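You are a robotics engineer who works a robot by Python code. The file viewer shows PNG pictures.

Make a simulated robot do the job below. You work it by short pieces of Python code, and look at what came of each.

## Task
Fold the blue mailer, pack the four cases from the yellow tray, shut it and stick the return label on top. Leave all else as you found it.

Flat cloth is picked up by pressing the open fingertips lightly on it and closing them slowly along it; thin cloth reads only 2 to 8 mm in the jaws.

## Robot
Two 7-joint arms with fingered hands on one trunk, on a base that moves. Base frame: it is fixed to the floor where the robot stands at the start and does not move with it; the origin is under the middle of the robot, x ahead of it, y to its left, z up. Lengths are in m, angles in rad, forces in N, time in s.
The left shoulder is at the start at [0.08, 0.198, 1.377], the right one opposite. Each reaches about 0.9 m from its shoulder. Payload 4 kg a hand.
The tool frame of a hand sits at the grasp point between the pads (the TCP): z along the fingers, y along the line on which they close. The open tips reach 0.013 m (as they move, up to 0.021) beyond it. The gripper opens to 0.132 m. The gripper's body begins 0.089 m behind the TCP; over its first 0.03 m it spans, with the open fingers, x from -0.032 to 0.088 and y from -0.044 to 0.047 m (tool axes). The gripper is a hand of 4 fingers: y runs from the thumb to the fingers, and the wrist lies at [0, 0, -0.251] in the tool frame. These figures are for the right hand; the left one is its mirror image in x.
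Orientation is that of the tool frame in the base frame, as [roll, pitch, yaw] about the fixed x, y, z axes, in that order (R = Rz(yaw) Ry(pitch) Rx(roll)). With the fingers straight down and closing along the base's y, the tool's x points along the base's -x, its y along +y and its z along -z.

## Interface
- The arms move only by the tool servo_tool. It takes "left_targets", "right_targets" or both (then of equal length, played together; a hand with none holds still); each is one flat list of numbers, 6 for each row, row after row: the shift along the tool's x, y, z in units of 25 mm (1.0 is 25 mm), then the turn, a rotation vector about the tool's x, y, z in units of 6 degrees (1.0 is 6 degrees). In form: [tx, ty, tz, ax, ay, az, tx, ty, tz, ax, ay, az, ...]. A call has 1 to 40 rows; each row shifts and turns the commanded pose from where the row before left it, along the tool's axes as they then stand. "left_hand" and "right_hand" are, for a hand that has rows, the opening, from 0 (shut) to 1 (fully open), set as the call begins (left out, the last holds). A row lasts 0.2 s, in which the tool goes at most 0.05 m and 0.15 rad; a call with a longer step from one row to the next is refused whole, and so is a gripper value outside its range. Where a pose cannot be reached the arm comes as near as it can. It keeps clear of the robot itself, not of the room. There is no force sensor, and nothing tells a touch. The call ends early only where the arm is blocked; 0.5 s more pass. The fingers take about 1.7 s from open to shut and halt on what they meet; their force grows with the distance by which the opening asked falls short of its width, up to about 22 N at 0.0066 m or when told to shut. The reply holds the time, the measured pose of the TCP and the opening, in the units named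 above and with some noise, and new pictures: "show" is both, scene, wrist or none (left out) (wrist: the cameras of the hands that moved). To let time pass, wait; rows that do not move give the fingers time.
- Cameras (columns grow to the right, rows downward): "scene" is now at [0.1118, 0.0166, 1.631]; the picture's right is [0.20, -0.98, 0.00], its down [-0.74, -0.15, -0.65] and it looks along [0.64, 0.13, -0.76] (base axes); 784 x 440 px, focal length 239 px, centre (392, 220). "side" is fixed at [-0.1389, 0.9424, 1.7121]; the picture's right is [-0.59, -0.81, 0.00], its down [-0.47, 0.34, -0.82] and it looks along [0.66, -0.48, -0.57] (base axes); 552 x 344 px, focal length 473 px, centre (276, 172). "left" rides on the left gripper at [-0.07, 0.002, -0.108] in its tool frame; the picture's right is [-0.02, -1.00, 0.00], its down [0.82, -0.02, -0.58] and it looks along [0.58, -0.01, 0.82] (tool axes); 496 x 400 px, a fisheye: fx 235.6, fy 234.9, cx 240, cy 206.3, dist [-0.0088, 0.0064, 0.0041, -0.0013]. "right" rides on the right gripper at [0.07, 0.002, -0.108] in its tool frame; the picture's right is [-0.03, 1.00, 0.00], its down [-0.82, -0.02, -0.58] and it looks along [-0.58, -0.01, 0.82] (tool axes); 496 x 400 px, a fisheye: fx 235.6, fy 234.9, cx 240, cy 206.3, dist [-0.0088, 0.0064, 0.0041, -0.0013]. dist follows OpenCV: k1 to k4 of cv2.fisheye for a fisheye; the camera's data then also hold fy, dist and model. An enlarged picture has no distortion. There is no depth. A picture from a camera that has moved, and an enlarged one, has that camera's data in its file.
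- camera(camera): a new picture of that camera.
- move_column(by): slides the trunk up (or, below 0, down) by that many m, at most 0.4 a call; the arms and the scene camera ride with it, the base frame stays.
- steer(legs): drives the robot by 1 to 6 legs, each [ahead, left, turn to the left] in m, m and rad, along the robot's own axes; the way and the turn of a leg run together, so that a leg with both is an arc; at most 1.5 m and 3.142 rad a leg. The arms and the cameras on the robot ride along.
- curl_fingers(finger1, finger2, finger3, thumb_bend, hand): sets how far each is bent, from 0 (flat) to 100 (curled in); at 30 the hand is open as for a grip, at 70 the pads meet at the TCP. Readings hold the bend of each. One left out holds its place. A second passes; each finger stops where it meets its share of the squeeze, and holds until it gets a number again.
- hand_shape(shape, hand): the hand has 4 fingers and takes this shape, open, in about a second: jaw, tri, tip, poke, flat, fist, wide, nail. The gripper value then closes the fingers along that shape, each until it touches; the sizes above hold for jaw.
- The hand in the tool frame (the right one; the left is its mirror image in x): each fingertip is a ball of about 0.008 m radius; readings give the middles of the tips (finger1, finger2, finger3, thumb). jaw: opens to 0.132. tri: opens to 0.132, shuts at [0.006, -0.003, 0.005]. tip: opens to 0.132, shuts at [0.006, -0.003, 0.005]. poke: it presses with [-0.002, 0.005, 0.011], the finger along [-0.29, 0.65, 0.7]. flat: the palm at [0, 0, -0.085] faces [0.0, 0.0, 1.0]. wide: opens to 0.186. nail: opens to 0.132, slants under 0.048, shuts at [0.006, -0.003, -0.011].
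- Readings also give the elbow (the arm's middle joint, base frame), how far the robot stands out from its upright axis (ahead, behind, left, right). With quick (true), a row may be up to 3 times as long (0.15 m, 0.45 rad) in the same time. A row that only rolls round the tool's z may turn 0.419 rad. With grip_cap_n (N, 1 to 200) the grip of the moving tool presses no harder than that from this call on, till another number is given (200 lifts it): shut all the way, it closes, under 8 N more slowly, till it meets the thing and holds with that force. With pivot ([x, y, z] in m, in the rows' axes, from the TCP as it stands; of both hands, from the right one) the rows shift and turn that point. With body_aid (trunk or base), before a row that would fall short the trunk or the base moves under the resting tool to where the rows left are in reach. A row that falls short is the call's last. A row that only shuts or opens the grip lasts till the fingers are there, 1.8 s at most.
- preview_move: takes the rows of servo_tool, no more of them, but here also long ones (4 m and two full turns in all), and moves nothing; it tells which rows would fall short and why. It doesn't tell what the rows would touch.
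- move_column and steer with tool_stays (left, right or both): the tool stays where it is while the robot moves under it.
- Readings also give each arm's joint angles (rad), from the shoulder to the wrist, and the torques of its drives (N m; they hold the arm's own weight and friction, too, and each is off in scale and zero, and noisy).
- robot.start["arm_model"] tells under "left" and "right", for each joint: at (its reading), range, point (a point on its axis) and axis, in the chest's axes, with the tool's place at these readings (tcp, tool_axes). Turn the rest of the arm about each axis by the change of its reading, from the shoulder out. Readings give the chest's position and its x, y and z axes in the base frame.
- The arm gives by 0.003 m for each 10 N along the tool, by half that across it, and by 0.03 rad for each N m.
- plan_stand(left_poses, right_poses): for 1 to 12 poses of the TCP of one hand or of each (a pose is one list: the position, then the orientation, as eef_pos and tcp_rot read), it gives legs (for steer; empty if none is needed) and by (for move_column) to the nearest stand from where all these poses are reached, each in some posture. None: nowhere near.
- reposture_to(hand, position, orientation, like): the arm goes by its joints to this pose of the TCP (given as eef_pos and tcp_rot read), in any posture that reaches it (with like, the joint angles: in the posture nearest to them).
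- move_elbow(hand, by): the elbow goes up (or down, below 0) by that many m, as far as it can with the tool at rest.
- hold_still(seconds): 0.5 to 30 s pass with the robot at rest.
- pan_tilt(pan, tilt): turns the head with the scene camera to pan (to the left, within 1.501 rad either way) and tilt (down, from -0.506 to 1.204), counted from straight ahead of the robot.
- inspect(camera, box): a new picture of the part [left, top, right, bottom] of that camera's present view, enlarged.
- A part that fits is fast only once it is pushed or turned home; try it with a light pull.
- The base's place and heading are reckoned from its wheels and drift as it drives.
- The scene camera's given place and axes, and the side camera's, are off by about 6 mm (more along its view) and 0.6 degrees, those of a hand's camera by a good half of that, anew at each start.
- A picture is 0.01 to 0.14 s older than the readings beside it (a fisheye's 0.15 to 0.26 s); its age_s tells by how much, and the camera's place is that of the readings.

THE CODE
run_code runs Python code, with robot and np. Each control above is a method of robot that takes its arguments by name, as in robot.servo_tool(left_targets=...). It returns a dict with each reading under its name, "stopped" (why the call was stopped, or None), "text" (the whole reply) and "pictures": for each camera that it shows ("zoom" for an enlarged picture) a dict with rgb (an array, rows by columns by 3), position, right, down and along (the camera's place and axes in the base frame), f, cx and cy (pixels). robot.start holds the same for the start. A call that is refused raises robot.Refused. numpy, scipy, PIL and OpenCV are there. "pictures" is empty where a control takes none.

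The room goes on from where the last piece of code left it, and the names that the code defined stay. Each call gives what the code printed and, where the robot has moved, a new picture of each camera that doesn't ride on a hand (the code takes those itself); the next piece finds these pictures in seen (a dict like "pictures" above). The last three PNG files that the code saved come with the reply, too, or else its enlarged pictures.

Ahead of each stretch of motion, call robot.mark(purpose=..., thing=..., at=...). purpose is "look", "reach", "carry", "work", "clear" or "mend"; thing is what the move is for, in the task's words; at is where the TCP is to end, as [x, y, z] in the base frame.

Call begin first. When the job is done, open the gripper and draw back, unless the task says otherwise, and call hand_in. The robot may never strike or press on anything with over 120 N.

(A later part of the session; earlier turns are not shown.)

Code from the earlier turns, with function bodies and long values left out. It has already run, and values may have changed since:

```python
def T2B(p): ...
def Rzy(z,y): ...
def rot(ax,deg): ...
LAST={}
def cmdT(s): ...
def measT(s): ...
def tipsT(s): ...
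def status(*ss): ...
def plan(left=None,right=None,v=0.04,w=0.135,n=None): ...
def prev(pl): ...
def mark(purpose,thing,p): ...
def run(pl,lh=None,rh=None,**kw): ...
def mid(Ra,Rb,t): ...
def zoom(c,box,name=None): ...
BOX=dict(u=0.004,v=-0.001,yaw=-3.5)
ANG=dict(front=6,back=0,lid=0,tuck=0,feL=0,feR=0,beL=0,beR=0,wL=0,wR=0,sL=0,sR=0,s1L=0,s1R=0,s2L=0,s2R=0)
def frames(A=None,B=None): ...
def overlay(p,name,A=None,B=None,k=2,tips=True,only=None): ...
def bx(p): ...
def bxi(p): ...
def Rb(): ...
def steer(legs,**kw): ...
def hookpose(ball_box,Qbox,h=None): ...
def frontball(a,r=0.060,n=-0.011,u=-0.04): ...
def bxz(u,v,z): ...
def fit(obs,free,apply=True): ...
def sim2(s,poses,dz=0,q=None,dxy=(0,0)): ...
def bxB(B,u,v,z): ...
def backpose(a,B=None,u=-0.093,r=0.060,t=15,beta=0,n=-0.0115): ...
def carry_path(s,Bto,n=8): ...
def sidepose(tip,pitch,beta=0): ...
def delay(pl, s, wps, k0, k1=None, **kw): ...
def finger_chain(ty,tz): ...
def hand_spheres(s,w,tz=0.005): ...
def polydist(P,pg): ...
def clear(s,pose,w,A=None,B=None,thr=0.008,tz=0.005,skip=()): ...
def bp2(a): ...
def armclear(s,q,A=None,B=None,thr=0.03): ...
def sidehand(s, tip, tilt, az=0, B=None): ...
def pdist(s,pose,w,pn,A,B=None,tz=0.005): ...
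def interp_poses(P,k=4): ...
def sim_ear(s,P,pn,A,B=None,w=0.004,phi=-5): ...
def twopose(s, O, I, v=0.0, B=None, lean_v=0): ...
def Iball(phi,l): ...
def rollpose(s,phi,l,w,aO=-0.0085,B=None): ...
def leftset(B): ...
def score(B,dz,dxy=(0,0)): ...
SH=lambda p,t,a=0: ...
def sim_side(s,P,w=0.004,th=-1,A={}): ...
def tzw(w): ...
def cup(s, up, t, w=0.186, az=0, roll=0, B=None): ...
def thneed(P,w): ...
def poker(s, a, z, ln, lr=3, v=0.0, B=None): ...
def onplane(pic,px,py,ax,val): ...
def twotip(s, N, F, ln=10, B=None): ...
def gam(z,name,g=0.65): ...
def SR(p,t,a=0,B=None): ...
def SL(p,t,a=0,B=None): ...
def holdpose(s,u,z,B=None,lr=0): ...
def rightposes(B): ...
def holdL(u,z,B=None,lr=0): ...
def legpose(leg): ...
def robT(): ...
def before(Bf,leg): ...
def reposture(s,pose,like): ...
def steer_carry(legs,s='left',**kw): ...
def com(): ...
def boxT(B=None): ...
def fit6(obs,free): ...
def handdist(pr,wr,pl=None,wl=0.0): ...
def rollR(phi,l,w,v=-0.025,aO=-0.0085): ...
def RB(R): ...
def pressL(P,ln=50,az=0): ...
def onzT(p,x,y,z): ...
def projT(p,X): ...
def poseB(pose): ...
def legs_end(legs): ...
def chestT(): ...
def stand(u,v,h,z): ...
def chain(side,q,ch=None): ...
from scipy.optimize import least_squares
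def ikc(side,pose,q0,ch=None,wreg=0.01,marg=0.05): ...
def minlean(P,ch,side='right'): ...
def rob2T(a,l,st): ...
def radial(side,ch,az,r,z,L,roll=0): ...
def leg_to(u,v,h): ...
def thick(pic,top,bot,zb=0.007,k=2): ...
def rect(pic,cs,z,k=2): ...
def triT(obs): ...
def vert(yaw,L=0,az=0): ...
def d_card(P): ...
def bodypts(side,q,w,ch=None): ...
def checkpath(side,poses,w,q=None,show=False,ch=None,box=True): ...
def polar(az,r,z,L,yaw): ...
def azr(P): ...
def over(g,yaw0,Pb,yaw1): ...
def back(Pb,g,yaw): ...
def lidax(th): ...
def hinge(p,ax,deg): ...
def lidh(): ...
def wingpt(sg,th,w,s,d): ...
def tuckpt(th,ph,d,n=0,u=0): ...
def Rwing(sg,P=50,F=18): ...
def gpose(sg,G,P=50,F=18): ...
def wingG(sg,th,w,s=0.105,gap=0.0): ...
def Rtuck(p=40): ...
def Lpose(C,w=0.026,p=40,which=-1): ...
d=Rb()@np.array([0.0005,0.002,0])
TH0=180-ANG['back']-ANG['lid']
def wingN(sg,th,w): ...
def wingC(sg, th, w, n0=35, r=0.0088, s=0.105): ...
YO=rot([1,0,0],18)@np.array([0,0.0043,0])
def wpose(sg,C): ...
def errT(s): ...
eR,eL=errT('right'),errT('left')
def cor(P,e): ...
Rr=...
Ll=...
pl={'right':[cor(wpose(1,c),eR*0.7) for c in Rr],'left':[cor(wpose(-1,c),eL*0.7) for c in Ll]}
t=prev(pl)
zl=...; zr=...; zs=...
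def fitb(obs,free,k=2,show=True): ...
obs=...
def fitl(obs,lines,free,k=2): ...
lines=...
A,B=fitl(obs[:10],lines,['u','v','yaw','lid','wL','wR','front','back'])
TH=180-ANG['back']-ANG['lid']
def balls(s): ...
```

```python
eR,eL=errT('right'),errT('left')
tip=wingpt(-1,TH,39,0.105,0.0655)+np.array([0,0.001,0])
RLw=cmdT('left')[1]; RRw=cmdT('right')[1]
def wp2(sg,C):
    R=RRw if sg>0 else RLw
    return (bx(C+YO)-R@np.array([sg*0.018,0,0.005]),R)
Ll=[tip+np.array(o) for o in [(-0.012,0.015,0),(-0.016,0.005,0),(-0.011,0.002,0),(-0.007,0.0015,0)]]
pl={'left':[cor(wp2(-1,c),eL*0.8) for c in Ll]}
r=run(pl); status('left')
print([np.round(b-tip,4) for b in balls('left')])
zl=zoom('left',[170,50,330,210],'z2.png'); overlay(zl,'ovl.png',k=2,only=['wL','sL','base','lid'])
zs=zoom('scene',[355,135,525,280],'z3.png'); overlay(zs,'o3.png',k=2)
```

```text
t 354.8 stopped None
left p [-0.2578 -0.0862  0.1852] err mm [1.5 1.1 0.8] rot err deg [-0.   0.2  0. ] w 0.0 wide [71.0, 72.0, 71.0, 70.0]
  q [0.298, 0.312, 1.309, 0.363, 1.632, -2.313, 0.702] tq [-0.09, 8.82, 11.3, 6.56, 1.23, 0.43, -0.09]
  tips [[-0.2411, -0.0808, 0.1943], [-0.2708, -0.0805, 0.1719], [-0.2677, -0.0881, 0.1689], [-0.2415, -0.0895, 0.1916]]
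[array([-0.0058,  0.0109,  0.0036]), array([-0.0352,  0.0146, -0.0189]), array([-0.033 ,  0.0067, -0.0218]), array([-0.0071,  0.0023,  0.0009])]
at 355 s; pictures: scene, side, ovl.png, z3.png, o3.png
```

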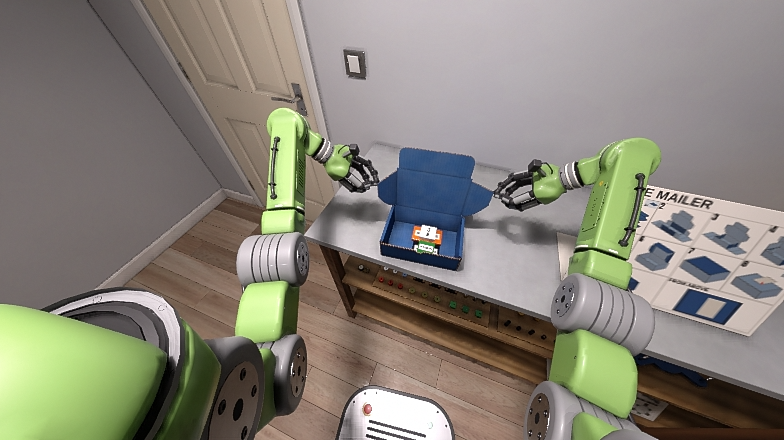

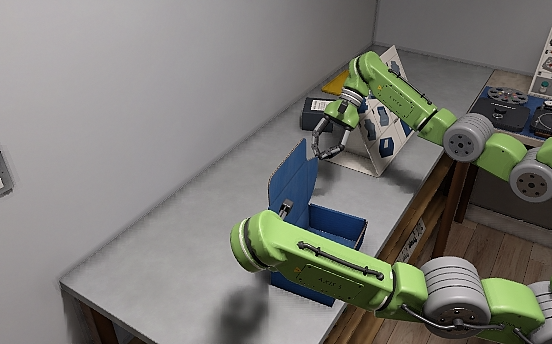

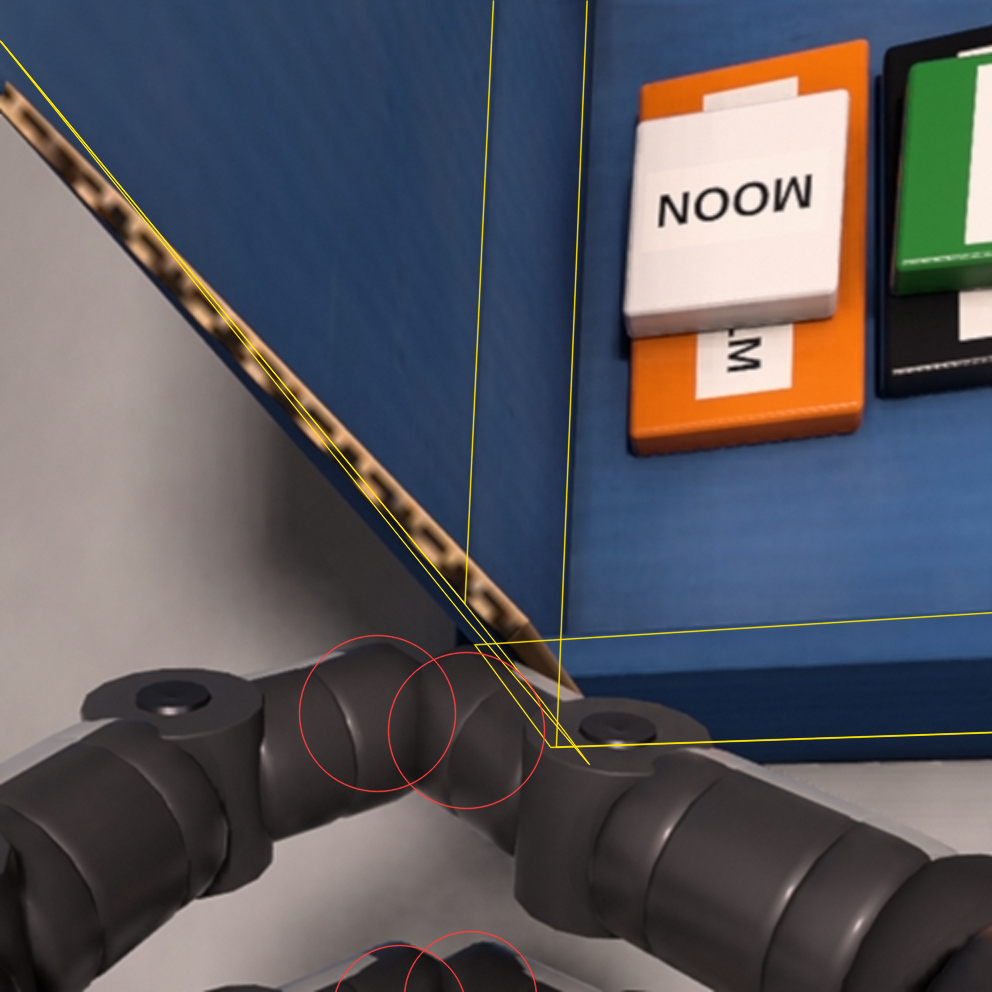

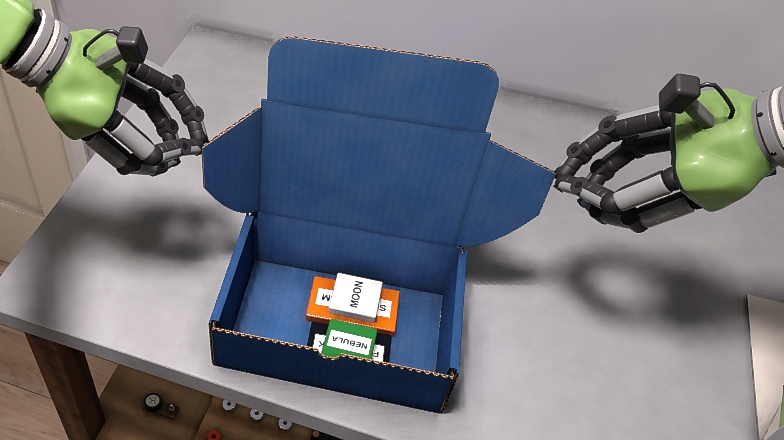

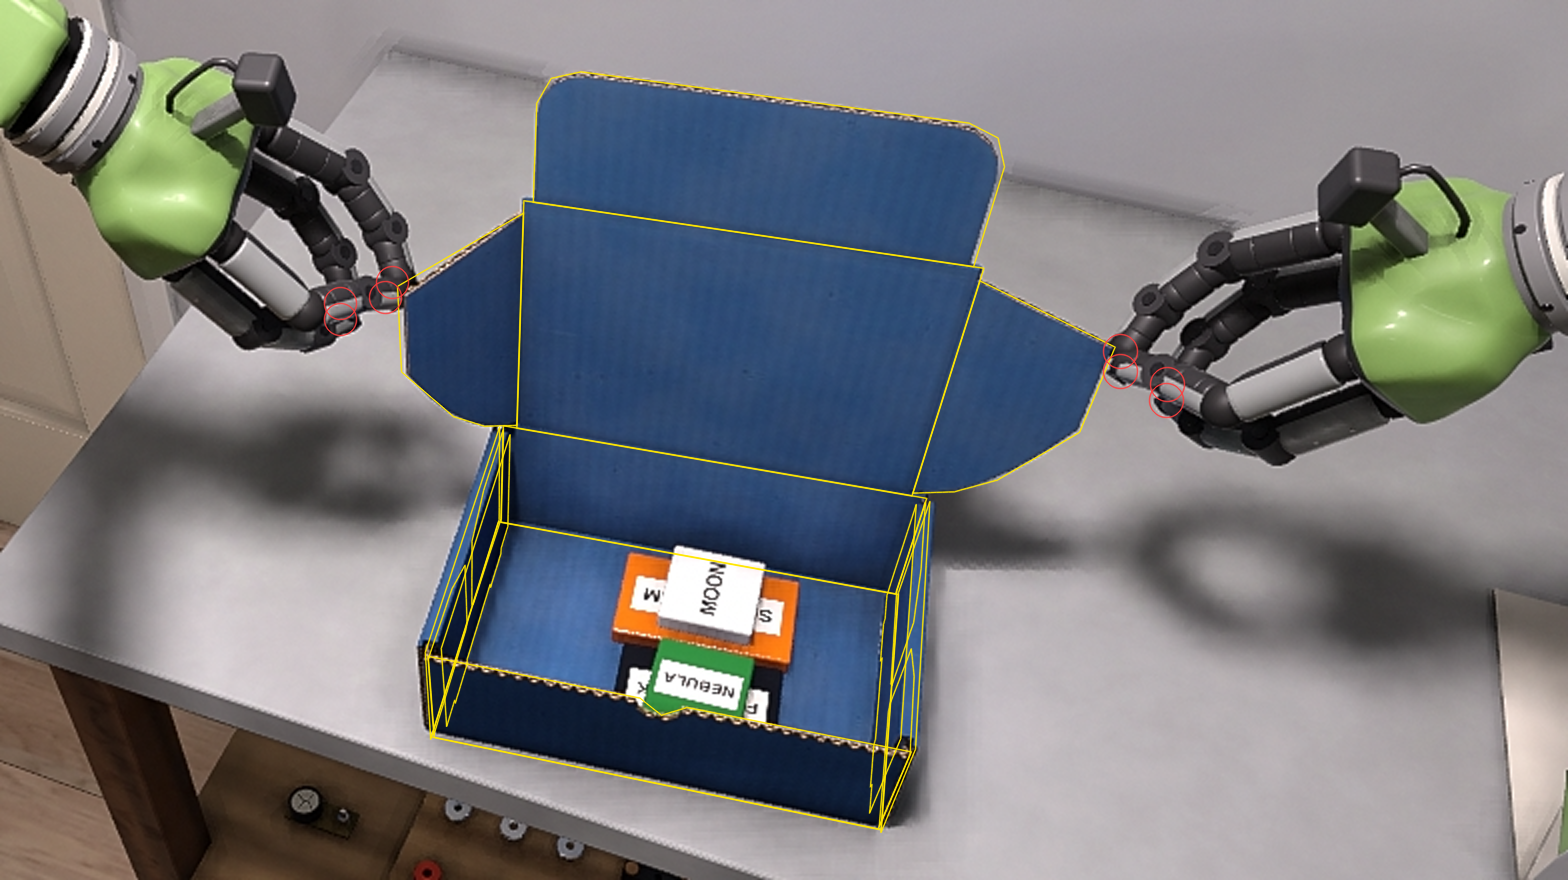

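```python
def dtip(sg,w0,w1): return Rb()@(wingpt(sg,TH,w1,0.105,0.0645)-wingpt(sg,TH,w0,0.105,0.0645))
pR0,_=cmdT('right'); pL0,_=cmdT('left')
wRs=[7,12,19,27,35,43,51]; wLs=[49,54,58,61,64,66,68]
pl={'right':[(pR0+dtip(1,3.5,w),RRw) for w in wRs],'left':[(pL0+dtip(-1,44,w)+Rb()@np.array([-0.005*(w-44)/56,0,0]),RLw) for w in wLs]}
r=run(pl); status()
A=dict(ANG); A['wL']=68; A['wR']=51
zr=zoom('right',[140,30,340,230],'z1.png'); overlay(zr,'ovr.png',A=A,k=2,only=['wR','sR','base','lid'])
zl=zoom('left',[150,30,350,230],'z2.png'); overlay(zl,'ovl.png',A=A,k=2,only=['wL','sL','base','lid'])
zs=zoom('scene',[355,135,525,280]); overlay(zs,'o3.png',A=A,k=2)
overlay(zr,'ovr.png',A=A,k=2,only=['wR','sR','base','lid']); overlay(zl,'ovl.png',A=A,k=2,only=['wL','sL','base','lid'])
```

```text
t 356.5 stopped None
left p [-0.2367 -0.0995  0.186 ] err mm [0.9 0.4 0.9] rot err deg [0.1 0.3 0.1] w 0.0 wide [71.0, 72.0, 71.0, 70.0]
  q [0.269, 0.199, 1.407, 0.403, 1.632, -2.314, 0.74] tq [-0.41, 8.77, 10.62, 6.19, 1.39, 0.5, -0.1]
  tips [[-0.22, -0.094, 0.1951], [-0.2497, -0.0937, 0.1727], [-0.2466, -0.1013, 0.1697], [-0.2203, -0.1028, 0.1924]]
right p [ 0.0899 -0.0614  0.1885] err mm [-0.3  0.1 -0. ] rot err deg [ 0.2 -0.  -0.1] w 0.0001 jaw [71.0, 71.0, 72.0, 70.0]
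  q [0.265, 0.119, 1.407, 0.539, 1.679, -2.363, 0.829] tq [-0.96, 14.7, 11.26, 7.37, 0.84, 0.67, 0.0]
  tips [[0.0724, -0.0612, 0.1977], [0.0996, -0.0504, 0.1762], [0.1005, -0.0583, 0.1735], [0.0742, -0.0708, 0.1943]]
at 357 s; pictures: scene, side, o3.png, ovr.png, ovl.png
```

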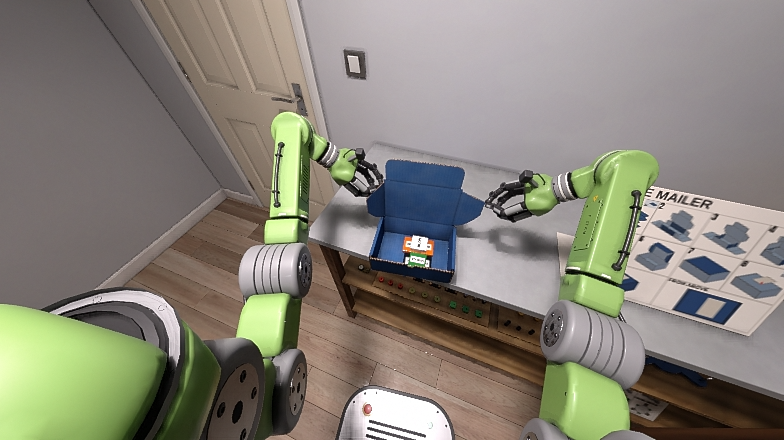

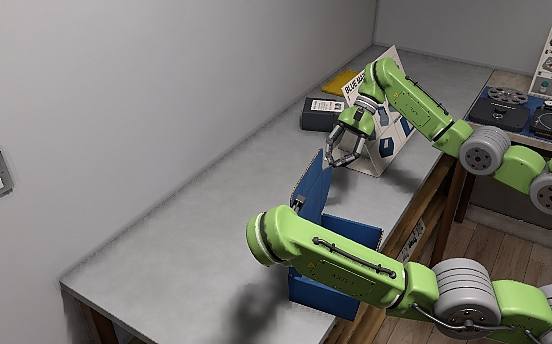

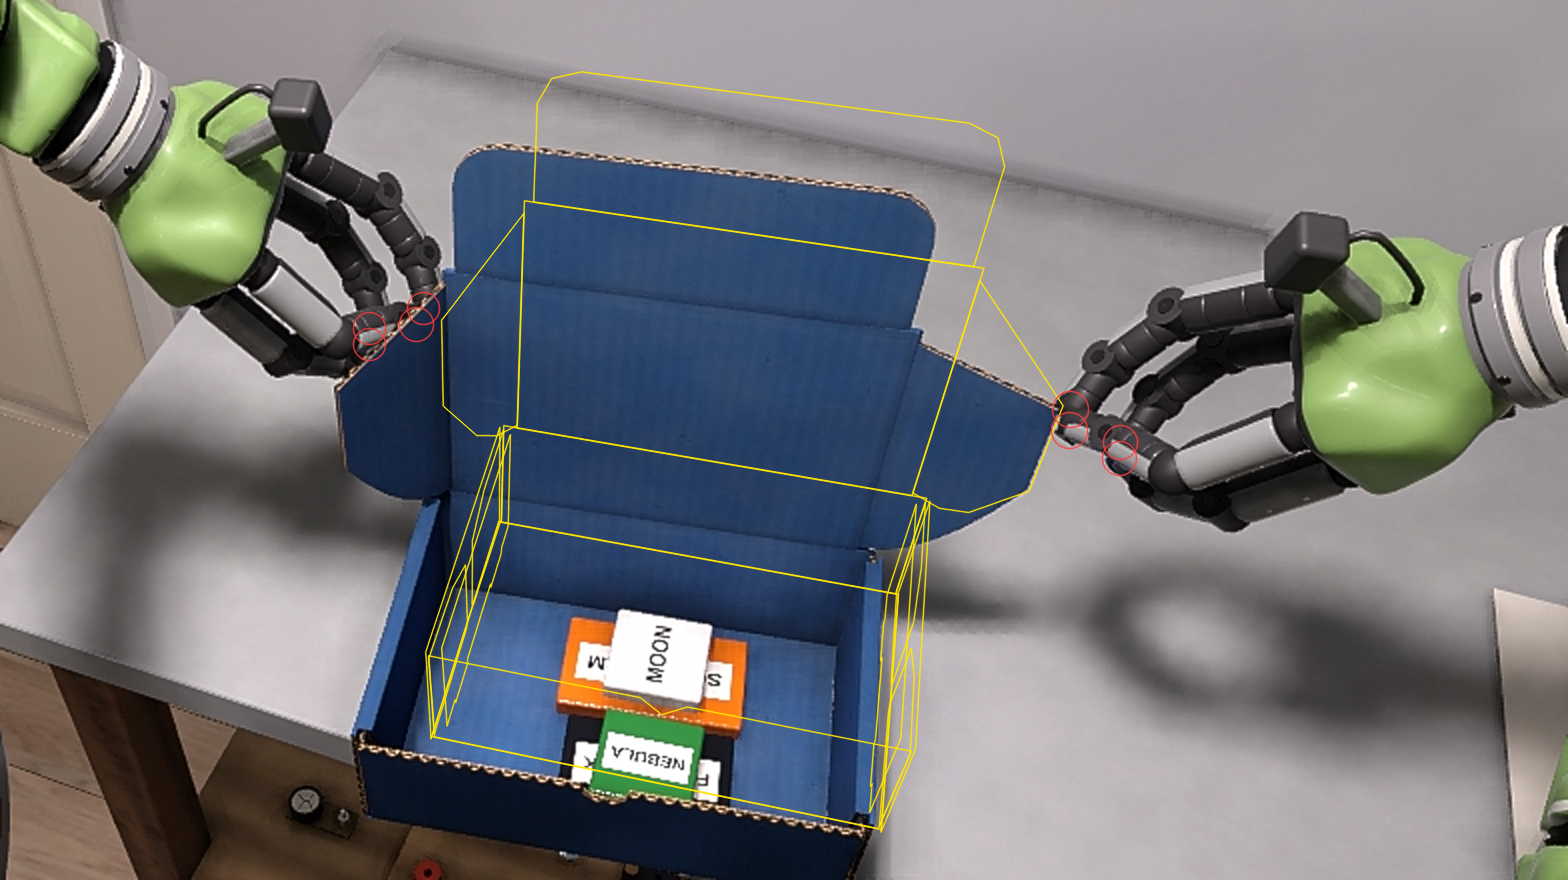

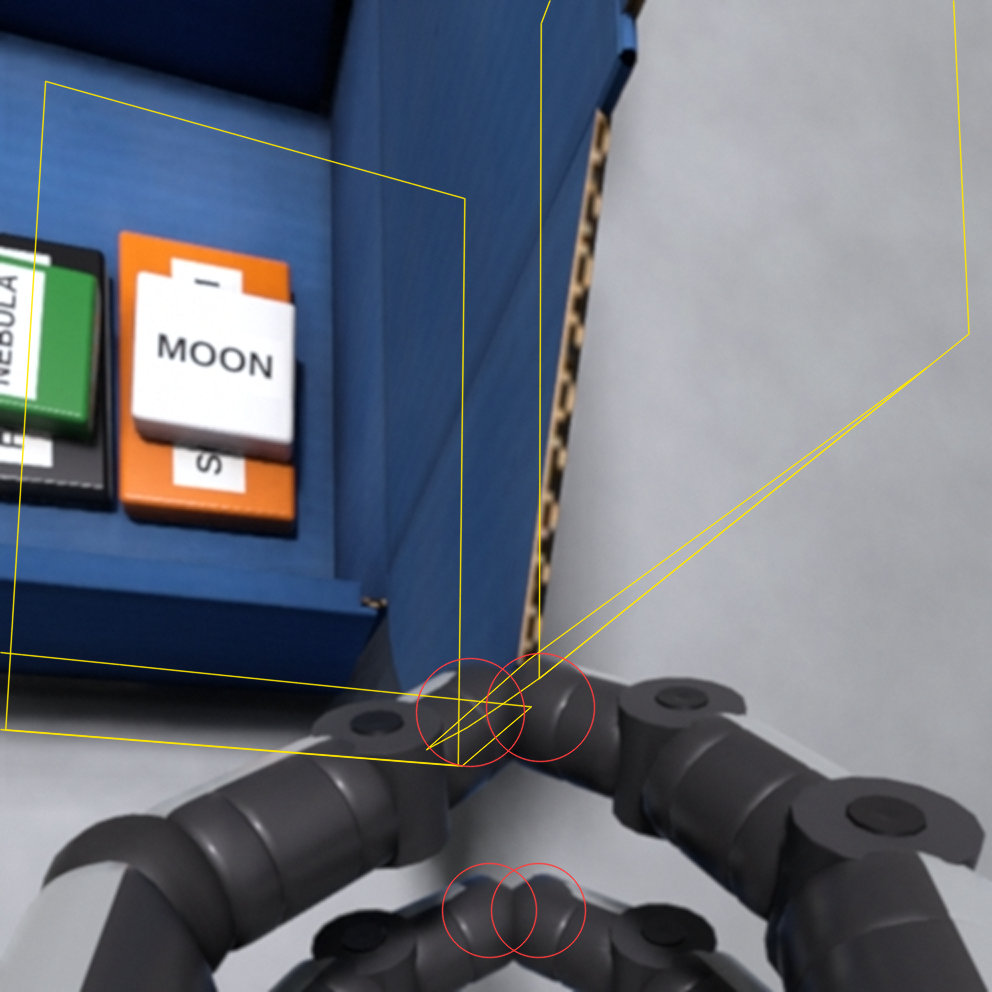

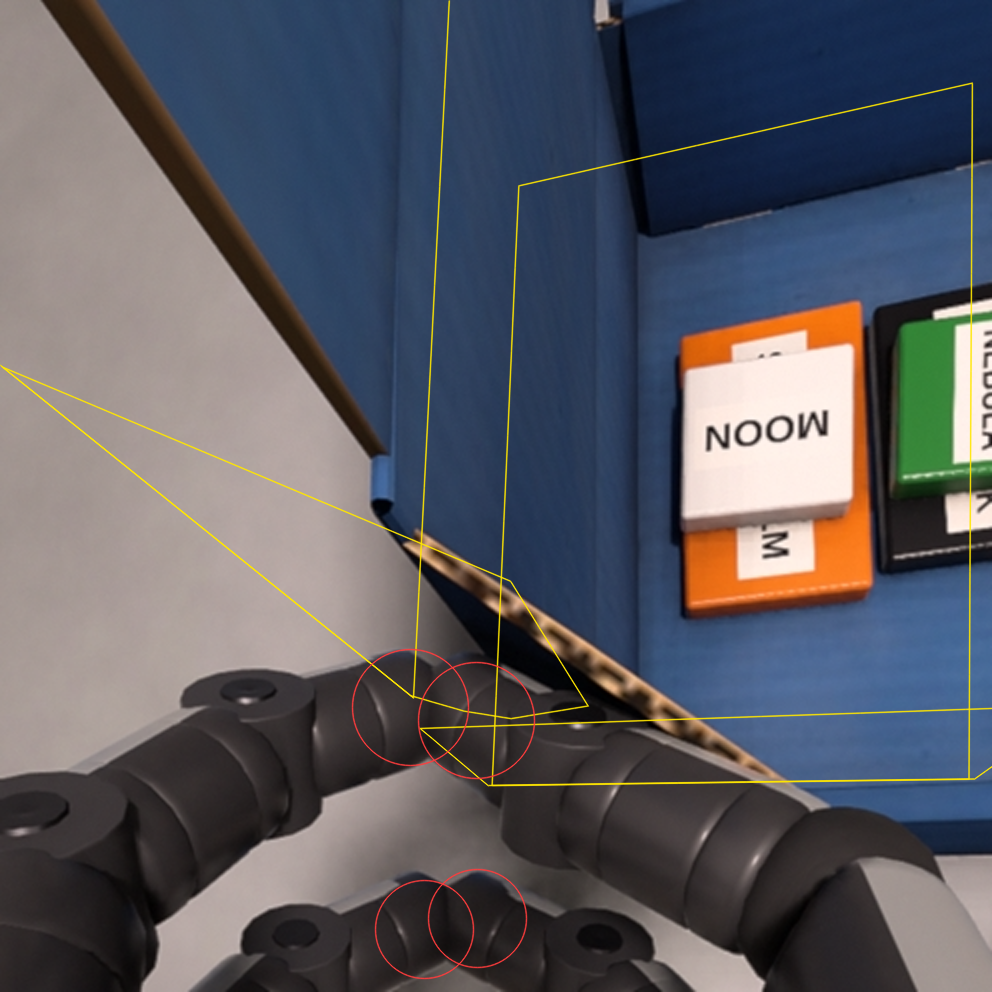

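```python
BOX['u']-=0.02; BOX['v']-=0.045; ANG['wL']=50
obs=[(zs,337,388,'wL',-0.170,0.268),(zs,345,468,'wL',-0.170,0.215),(zs,1061,407,'wR',0.170,0.268),(zs,1029,490,'wR',0.170,0.215),
(zs,443,269,'lid',-0.1055,0.297),(zs,922,330,'lid',0.1055,0.297),(zs,363,815,'base',-0.1145,-0.076),
(zs,360,745,'front',-0.113,-0.1505),(zs,866,829,'front',0.113,-0.1505)]
lines=[(zr,[(603,115),(528,660)],'wR',(0.1055,0.29),(0.171,0.268),-0.0013),(zl,[(412,540),(775,778)],'wL',(-0.1055,0.29),(-0.171,0.268),-0.0013),
(zr,[(331,120),(334,575)],'base',(-0.1,0.075),(0.1,0.075),0),(zl,[(638,240),(638,670)],'base',(-0.1,0.075),(0.1,0.075),0),
(zr,[(380,150),(388,560)],'lid',(-0.1,0.151),(0.1,0.151),0),(zl,[(595,100),(596,640)],'lid',(-0.1,0.151),(0.1,0.151),0)]
A,B=fitl(obs,lines,['u','v','yaw','lid','wL','wR','front','back'])
ANG.update(A); BOX.update(B); TH=180-ANG['back']-ANG['lid']; print(TH)
for s,sg,w in (('left',-1,ANG['wL']),('right',1,ANG['wR'])):
    b=balls(s); tip=wingpt(sg,TH,w,0.105,0.0655)
    print(s,'tip',np.round(tip,4),'rear',np.round(b[0]-tip,4),'front',np.round(b[3]-tip,4),'N',[round((x-tip)@wingN(sg,TH,w),4) for x in b])
overlay(zr,'ovr.png',k=2,only=['wR','sR','base','lid']); overlay(zl,'ovl.png',k=2,only=['wL','sL','base','lid']); overlay(zs,'o3.png',k=2)
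```

```text
{'u': -0.0893, 'v': -0.1676, 'yaw': 8.6525, 'lid': 3.3444, 'wL': 54.9368, 'wR': 3.908, 'front': 87.3905, 'back': 86.0308} res mm [-0.1 -1.8  0.3 -0.9 -1.1  0.7 -2.   0.2  0.1 -0.2  0.6  0.8  1.8  1.9 -1.2 -1.4 -2.   0.9  0.9  0.7  2.7  1.6  0.3  1.2  0.  -0.6  1.1  0.6 -0.9 -0.6]
90.624801637681
left tip [-0.1431  0.0278  0.1814] rear [0.0249 0.0646 0.0057] front [0.0233 0.056  0.003 ] N [np.float64(0.0166), np.float64(0.0435), np.float64(0.0374), np.float64(0.0131)]
right tip [0.1708 0.0769 0.1809] rear [0.005  0.0038 0.0088] front [ 0.0053 -0.0059  0.0054] N [np.float64(0.0041), np.float64(0.0129), np.float64(0.005), np.float64(-0.0056)]
at 357 s; pictures: ovr.png, ovl.png, o3.png
```

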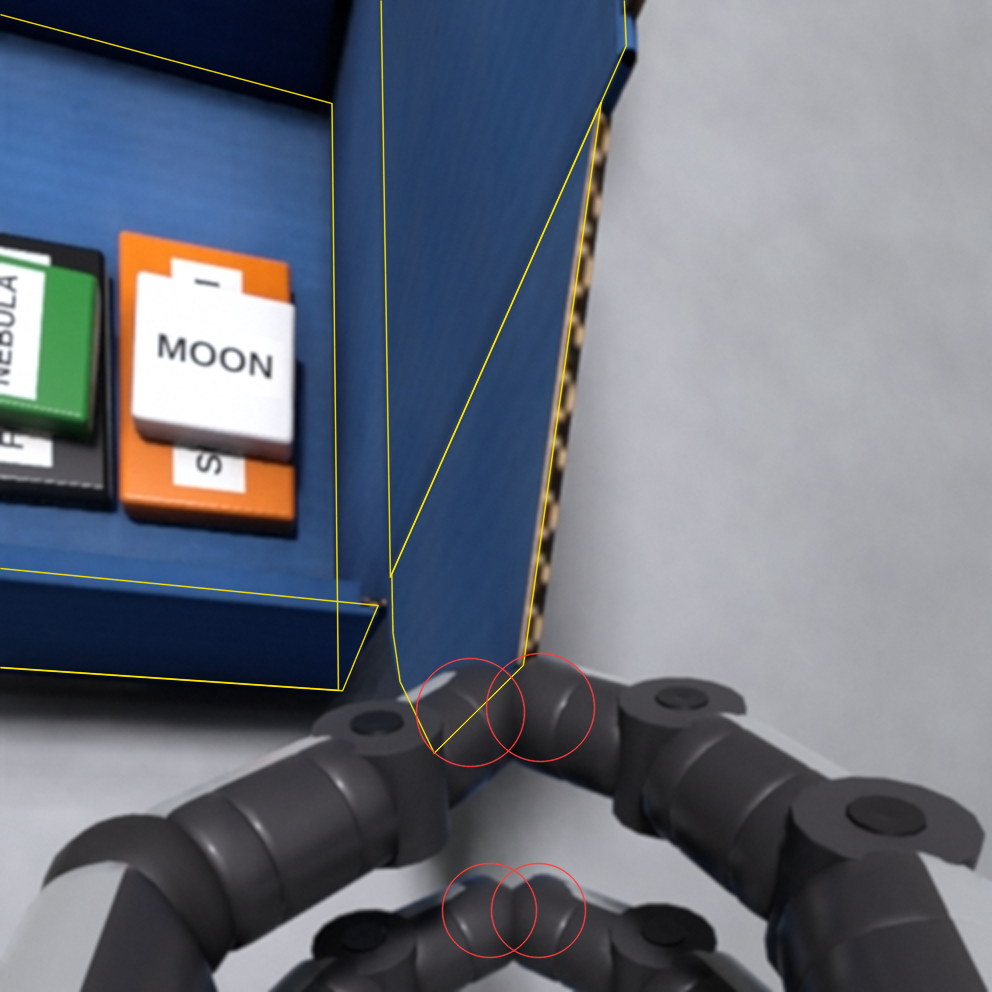

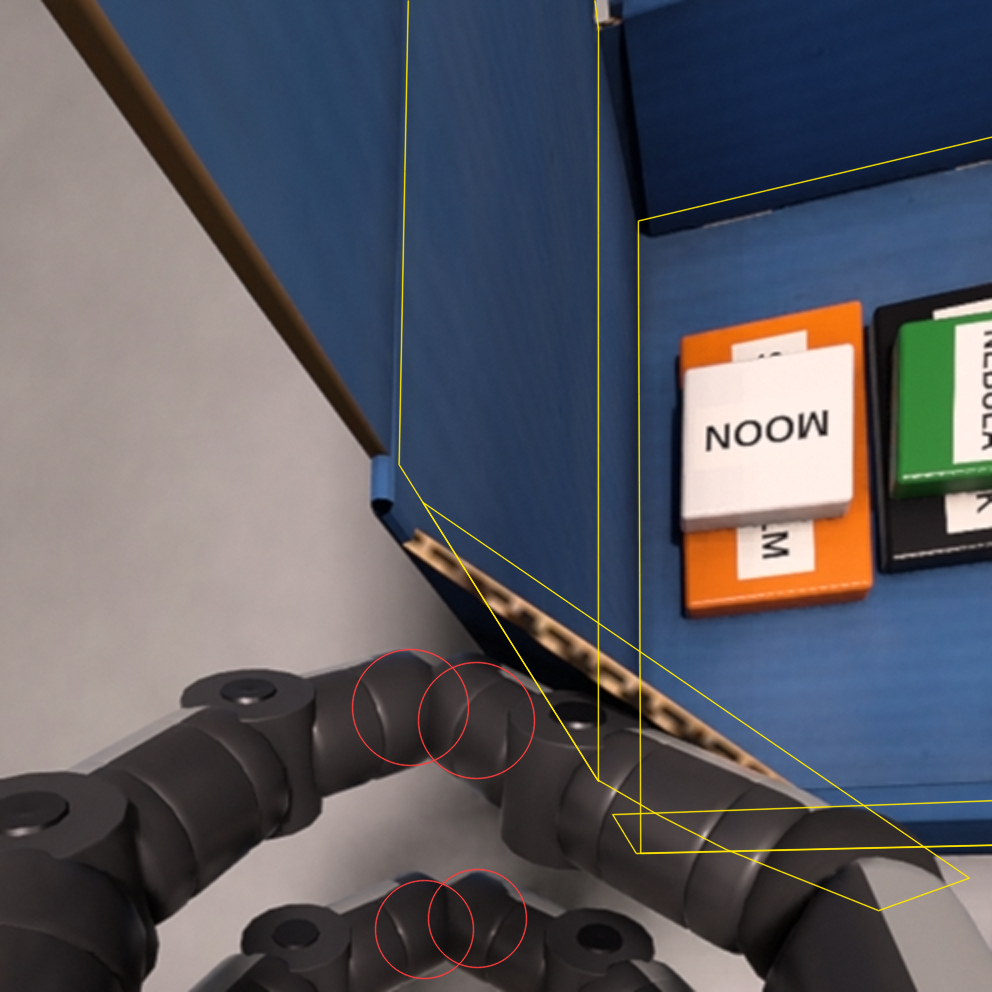

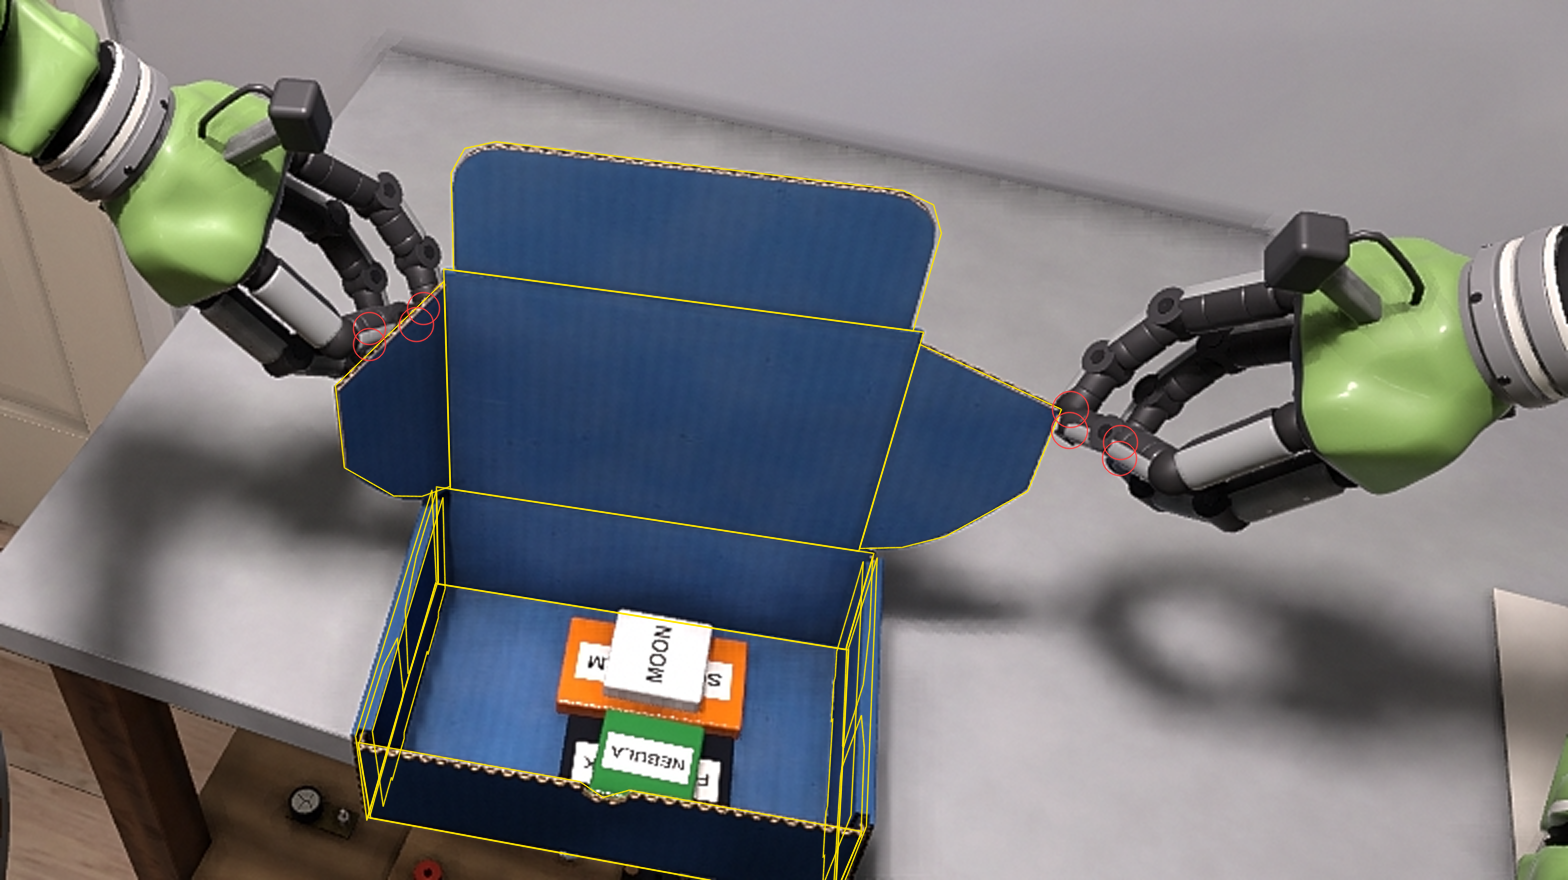

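```python
def bxB(p,B): return np.array([B['u'],B['v'],0.008])+rot([0,0,1],B['yaw'])@np.array(p,float)
def pinch(sg,th,w,B=None,P=56,s=0.098,d=0.054,back=0.0,off=0.0):
    B=B or BOX
    c,m=lidax(th); wr=np.radians(w); ed=np.sin(wr)*m+np.array([sg*np.cos(wr),0,0])
    N=wingN(sg,th,w)
    z=-(np.cos(np.radians(P))*ed+np.sin(np.radians(P))*c)
    R=Rzy(z,N)
    p=wingpt(sg,th,w,s,d)+(0.0013+off)*N-R@np.array([-sg*0.018,0,0.005])-back*z
    return (bxB(p,B),rot([0,0,1],B['yaw'])@R)
print(robT(),bxi(np.r_[robT()[0],0]))
B1=dict(u=-0.068,v=-0.10,yaw=8.7)
ch=chestT()
for side,sg,w0 in (('right',1,4),('left',-1,48)):
    q=LAST[side+'_joint angles']
    for th,w,B_ in [(90.6,w0,BOX),(90.6,60,B1),(90.6,97,B1),(65,97,B1),(50,97,B1),(40,95,B1)]:
        P=pinch(sg,th,w,B_); q,e,an=ikc(side,P,q,ch,marg=0.05)
        A=dict(ANG); A['lid']=180-A['back']-th; A['wL']=A['wR']=w
        bp=bodypts(side,q,0.0,ch)
        print(side,th,w,np.round(q,2),round(e*1000),round(an),'tbl',round(1000*min([p[2]-r-0.005 for p,r,n in bp if p[1]>-0.235-r]+[9])),clear(side,P,0.003,A=A,B=B_,thr=0.012,skip=('wL','wR')))
print(handdist(pinch(1,40,95,B1),0.02,pinch(-1,40,95,B1),0.02))
```

```text
(array([ 0.0207, -0.6797]), np.float64(98.92405892144671)) [ 0.0317 -0.5229 -0.008 ]
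right 90.6 4 [ 0.11  0.42  1.38  0.19  1.64 -2.52  1.22] 0 0 tbl 168 {}
right 90.6 60 [-0.   -0.03  1.56  0.67  0.98 -2.06  1.85] 0 0 tbl 168 {}
right 90.6 97 [-0.27 -0.07  1.58  0.7   0.47 -2.04  2.57] 0 0 tbl 168 {}
right 65 97 [-0.38 -0.64  1.35  1.46 -0.01 -1.44  2.45] 0 0 tbl 136 {}
right 50 97 [-0.44 -0.76  1.1   1.64 -0.42 -0.99  2.56] 0 0 tbl 110 {}
right 40 95 [-0.45 -0.74  0.87  1.69 -0.8  -0.71  2.76] 0 0 tbl 84 {}
left 90.6 48 [ 0.16 -0.19  1.61  0.84  1.32 -2.32  1.76] 0 0 tbl 168 {}
left 90.6 60 [ 0.    0.01  1.45  0.79  1.02 -2.13  1.9 ] 0 0 tbl 168 {}
left 90.6 97 [-0.27 -0.03  1.47  0.82  0.51 -2.11  2.59] 0 0 tbl 168 {}
left 65 97 [-0.37 -0.56  1.23  1.54  0.03 -1.49  2.44] 0 0 tbl 136 {}
left 50 97 [-0.43 -0.69  0.99  1.72 -0.38 -1.01  2.53] 0 0 tbl 110 {}
left 40 95 [-0.44 -0.68  0.77  1.76 -0.75 -0.71  2.71] 0 0 tbl 84 {}
(62, 'wrist', 'wrist')
at 357 s; pictures: none, as the robot has not moved
```

```python
eR=errT('right')
tg=pinch(1,TH,4)
p0,R0_=cmdT('right')
out=Rb()@np.array([1.,0,0])
P1=pinch(1,TH,4,s=0.098,d=0.104); P2=pinch(1,TH,4,d=0.08)
print(np.round(bxi(p0),3),np.round(bxi(P1[0]),3),np.round(bxi(tg[0]),3))
seq=[(p0+0.003*out,mid(R0_,tg[1],0.3)),(0.5*(p0+P1[0])+0.003*out,mid(R0_,tg[1],0.65)),P1,P2,pinch(1,TH,4,d=0.062),tg]
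pl={'right':[cor(x,eR*0.5) for x in seq]}
t=prev(pl); print(t[:30])
mark('mend','right wing of the blue mailer',tg[0])
if t.startswith('every'):
    r=run(pl,rh=0.3); status('right')
    zr=zoom('right',[140,60,340,260]); overlay(zr,'ovr.png',k=2,only=['wR','sR','base','lid'])
    zs=zoom('scene',[355,145,525,290]); overlay(zs,'o3.png',k=2)
```

```text
[0.193 0.078 0.181] [0.197 0.076 0.188] [0.147 0.08  0.188]
every row is in reach
right fi
t 358.8 stopped None
right p [ 0.045  -0.0665  0.1966] err mm [ 0.4 -0.   0.5] rot err deg [0.1 0.3 0.1] w 0.0399 jaw [58.0, 58.0, 58.0, 58.0]
  q [0.115, 0.41, 1.367, 0.232, 1.684, -2.56, 1.26] tq [-0.25, 16.3, 11.18, 7.51, 0.57, 0.51, 0.01]
  tips [[0.0259, -0.0399, 0.2027], [0.0545, -0.0381, 0.182], [0.0604, -0.092, 0.1821], [0.0293, -0.096, 0.2025]]
at 359 s; pictures: scene, side, ovr.png, o3.png
```

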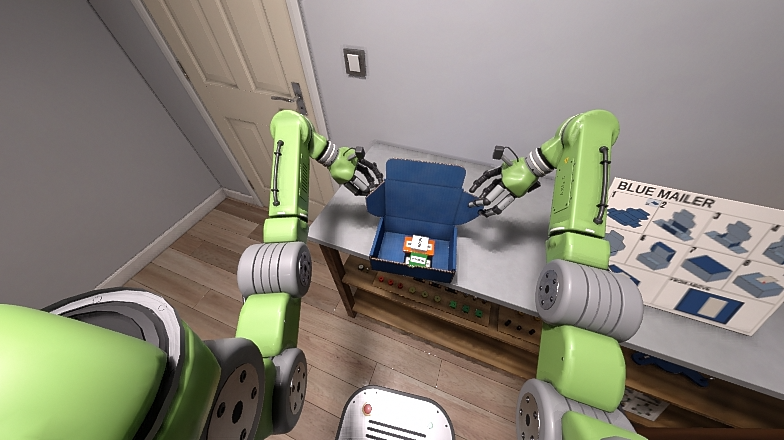

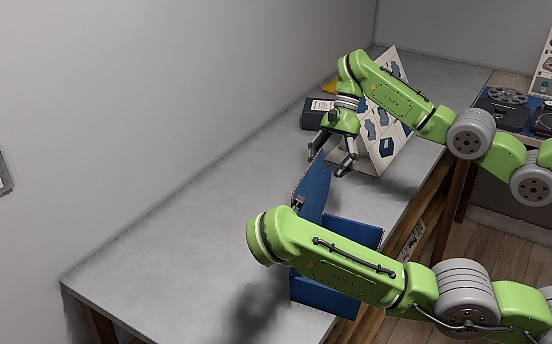

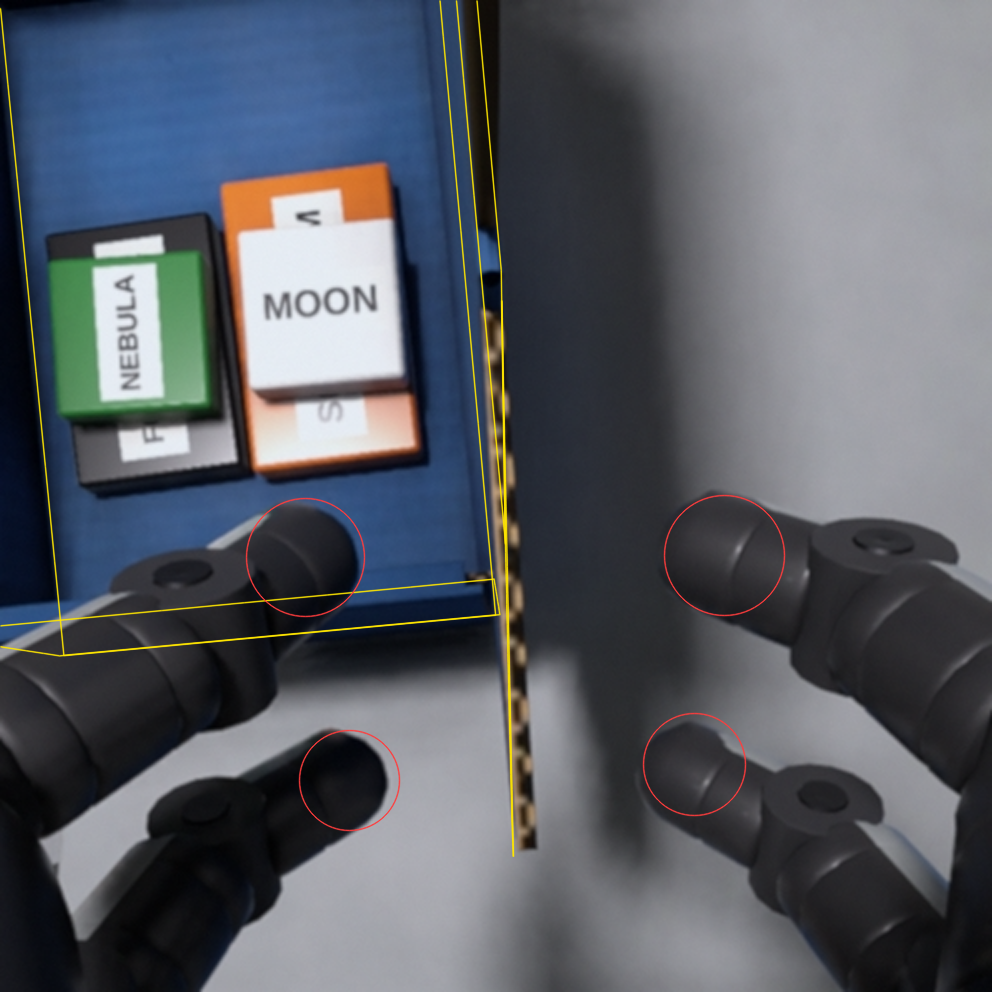

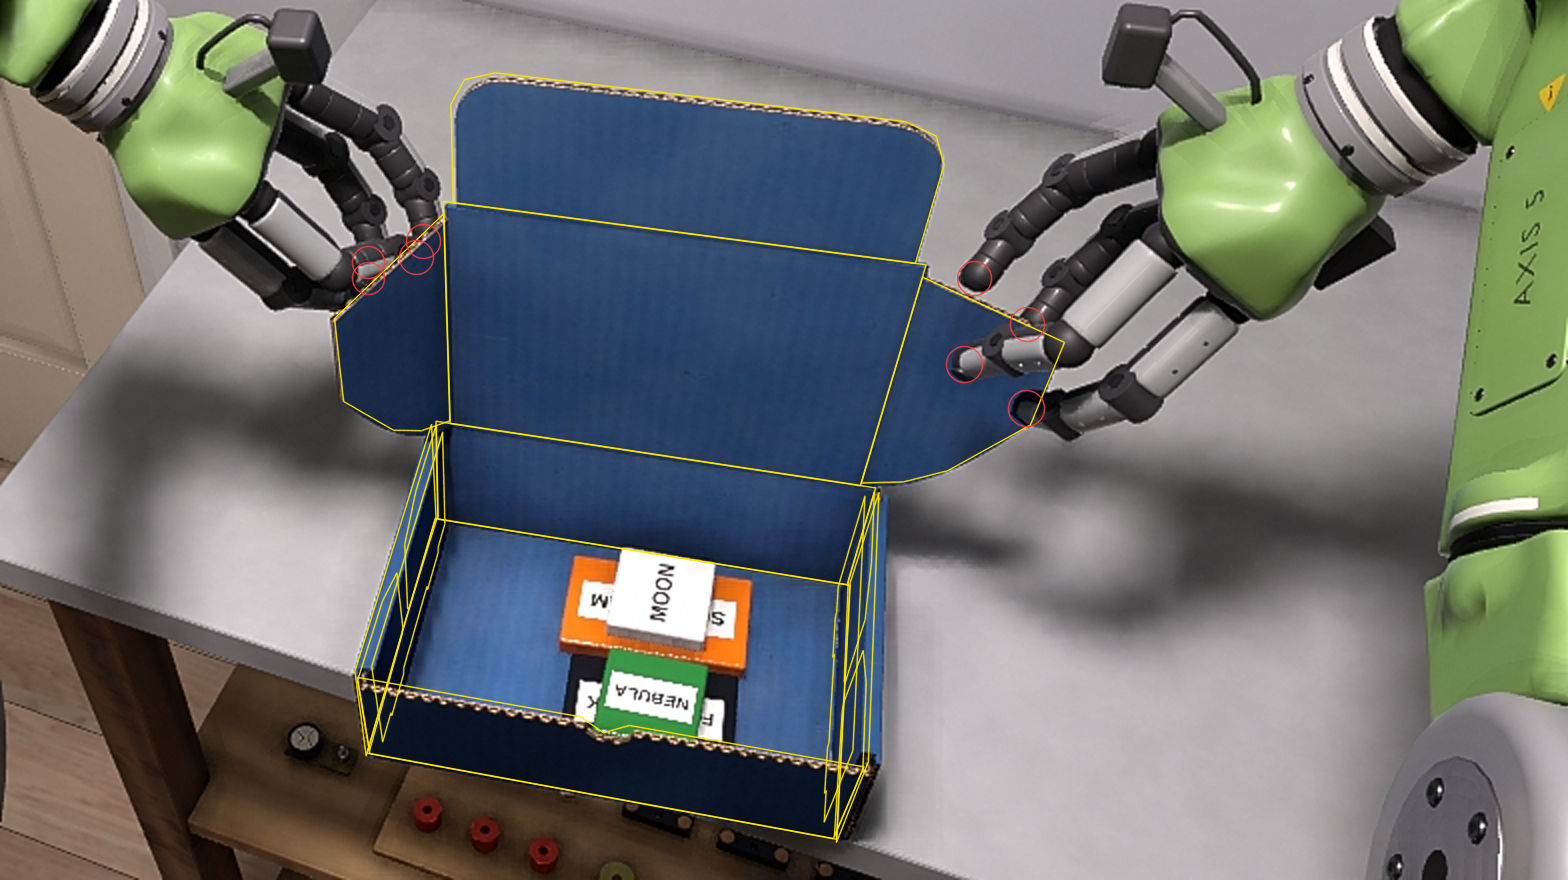

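```python
r=run({'right':[cmdT('right')]},rh=0.0,grip_cap_n=16); status('right')
eL=errT('left'); p0,R0_=cmdT('left')
pre=pinch(-1,TH,44,back=0.05)
w1=(p0-0.022*R0_[:,2]+Rb()@np.array([-0.012,0.004,0]),R0_)
w2=(0.5*(w1[0]+pre[0])+Rb()@np.array([-0.018,0.004,0.012]),mid(R0_,pre[1],0.45))
pl=plan(left=[w1,w2,pre],v=0.03)
t=prev(pl); print(t[:30],len(pl['left']))
for w in (55,33):
    A=dict(ANG); A['wL']=w
    print(w,[clear('left',P,min(0.04,0.012*i),A=A,thr=0.01) for i,P in enumerate(pl['left'])])
```

```text
t 361.0 stopped None
right p [ 0.045  -0.0665  0.1964] err mm [ 0.5 -0.   0.3] rot err deg [0.1 0.3 0.1] w 0.0005 jaw [69.0, 68.0, 71.0, 70.0]
  q [0.115, 0.412, 1.367, 0.232, 1.684, -2.56, 1.26] tq [-0.73, 16.16, 11.32, 7.78, 0.5, 0.57, 0.01]
  tips [[0.027, -0.0577, 0.202], [0.0564, -0.0545, 0.182], [0.0582, -0.0718, 0.1822], [0.0277, -0.0762, 0.2016]]
every row is in reach
left fin 9
55 [{'wL': ('cam-f2', 6)}, {}, {}, {}, {}, {}, {}, {}, {}]
33 [{'wL': ('cam-f2', -9)}, {'wL': ('cam-f2', -1)}, {'wL': ('cam-tip', 3)}, {'wL': ('far-tip', 9)}, {}, {}, {}, {}, {}]
at 361 s; pictures: scene, side
```

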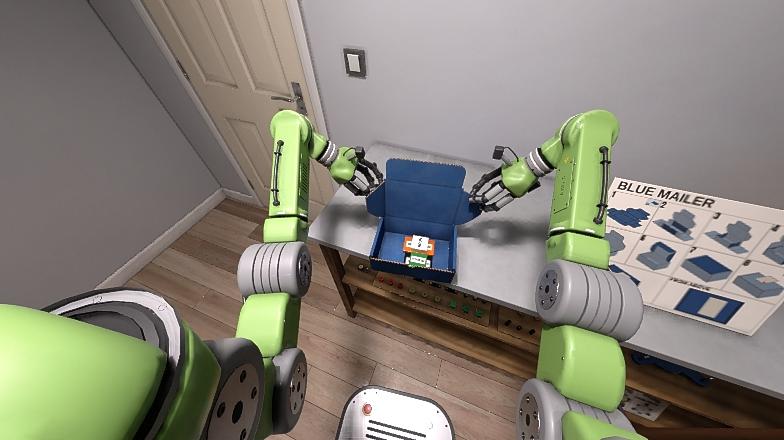

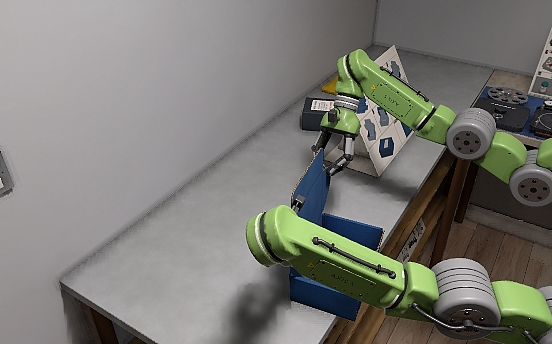

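```python
mark('mend','left wing of the blue mailer',pinch(-1,TH,44)[0])
r=run(pl,lh=0.21); status()
zl=zoom('left',[150,20,350,220]); gam(zl,'z1.png',0.8)
zs=zoom('scene',[345,145,515,290]); gam(zs,'z2.png',0.8)
zr=zoom('right',[140,60,340,260]); gam(zr,'z3.png',0.8)
```

```text
t 363.3 stopped None
left p [-0.2477 -0.1553  0.2378] err mm [ 1.6  1.8 -0.2] rot err deg [ 0.3 -0.1  0.1] w 0.0388 wide [58.0, 58.0, 58.0, 58.0]
  q [0.234, -0.11, 1.686, 0.764, 1.58, -2.562, 1.878] tq [-0.21, 5.79, 10.25, 5.86, 0.63, 0.42, -0.16]
  tips [[-0.2586, -0.1242, 0.2433], [-0.277, -0.1488, 0.2233], [-0.2336, -0.1802, 0.223], [-0.2157, -0.1581, 0.2431]]
right p [ 0.0453 -0.0665  0.1962] err mm [ 0.7 -0.   0.1] rot err deg [0.1 0.3 0.1] w 0.0 jaw [71.0, 70.0, 71.0, 71.0]
  q [0.115, 0.414, 1.363, 0.232, 1.682, -2.56, 1.26] tq [-0.33, 17.07, 11.39, 7.92, 0.67, 0.67, -0.01]
  tips [[0.0278, -0.0607, 0.202], [0.0572, -0.0573, 0.1831], [0.0581, -0.0705, 0.1829], [0.0279, -0.0747, 0.2021]]
at 363 s; pictures: scene, side, z1.png, z2.png, z3.png
```

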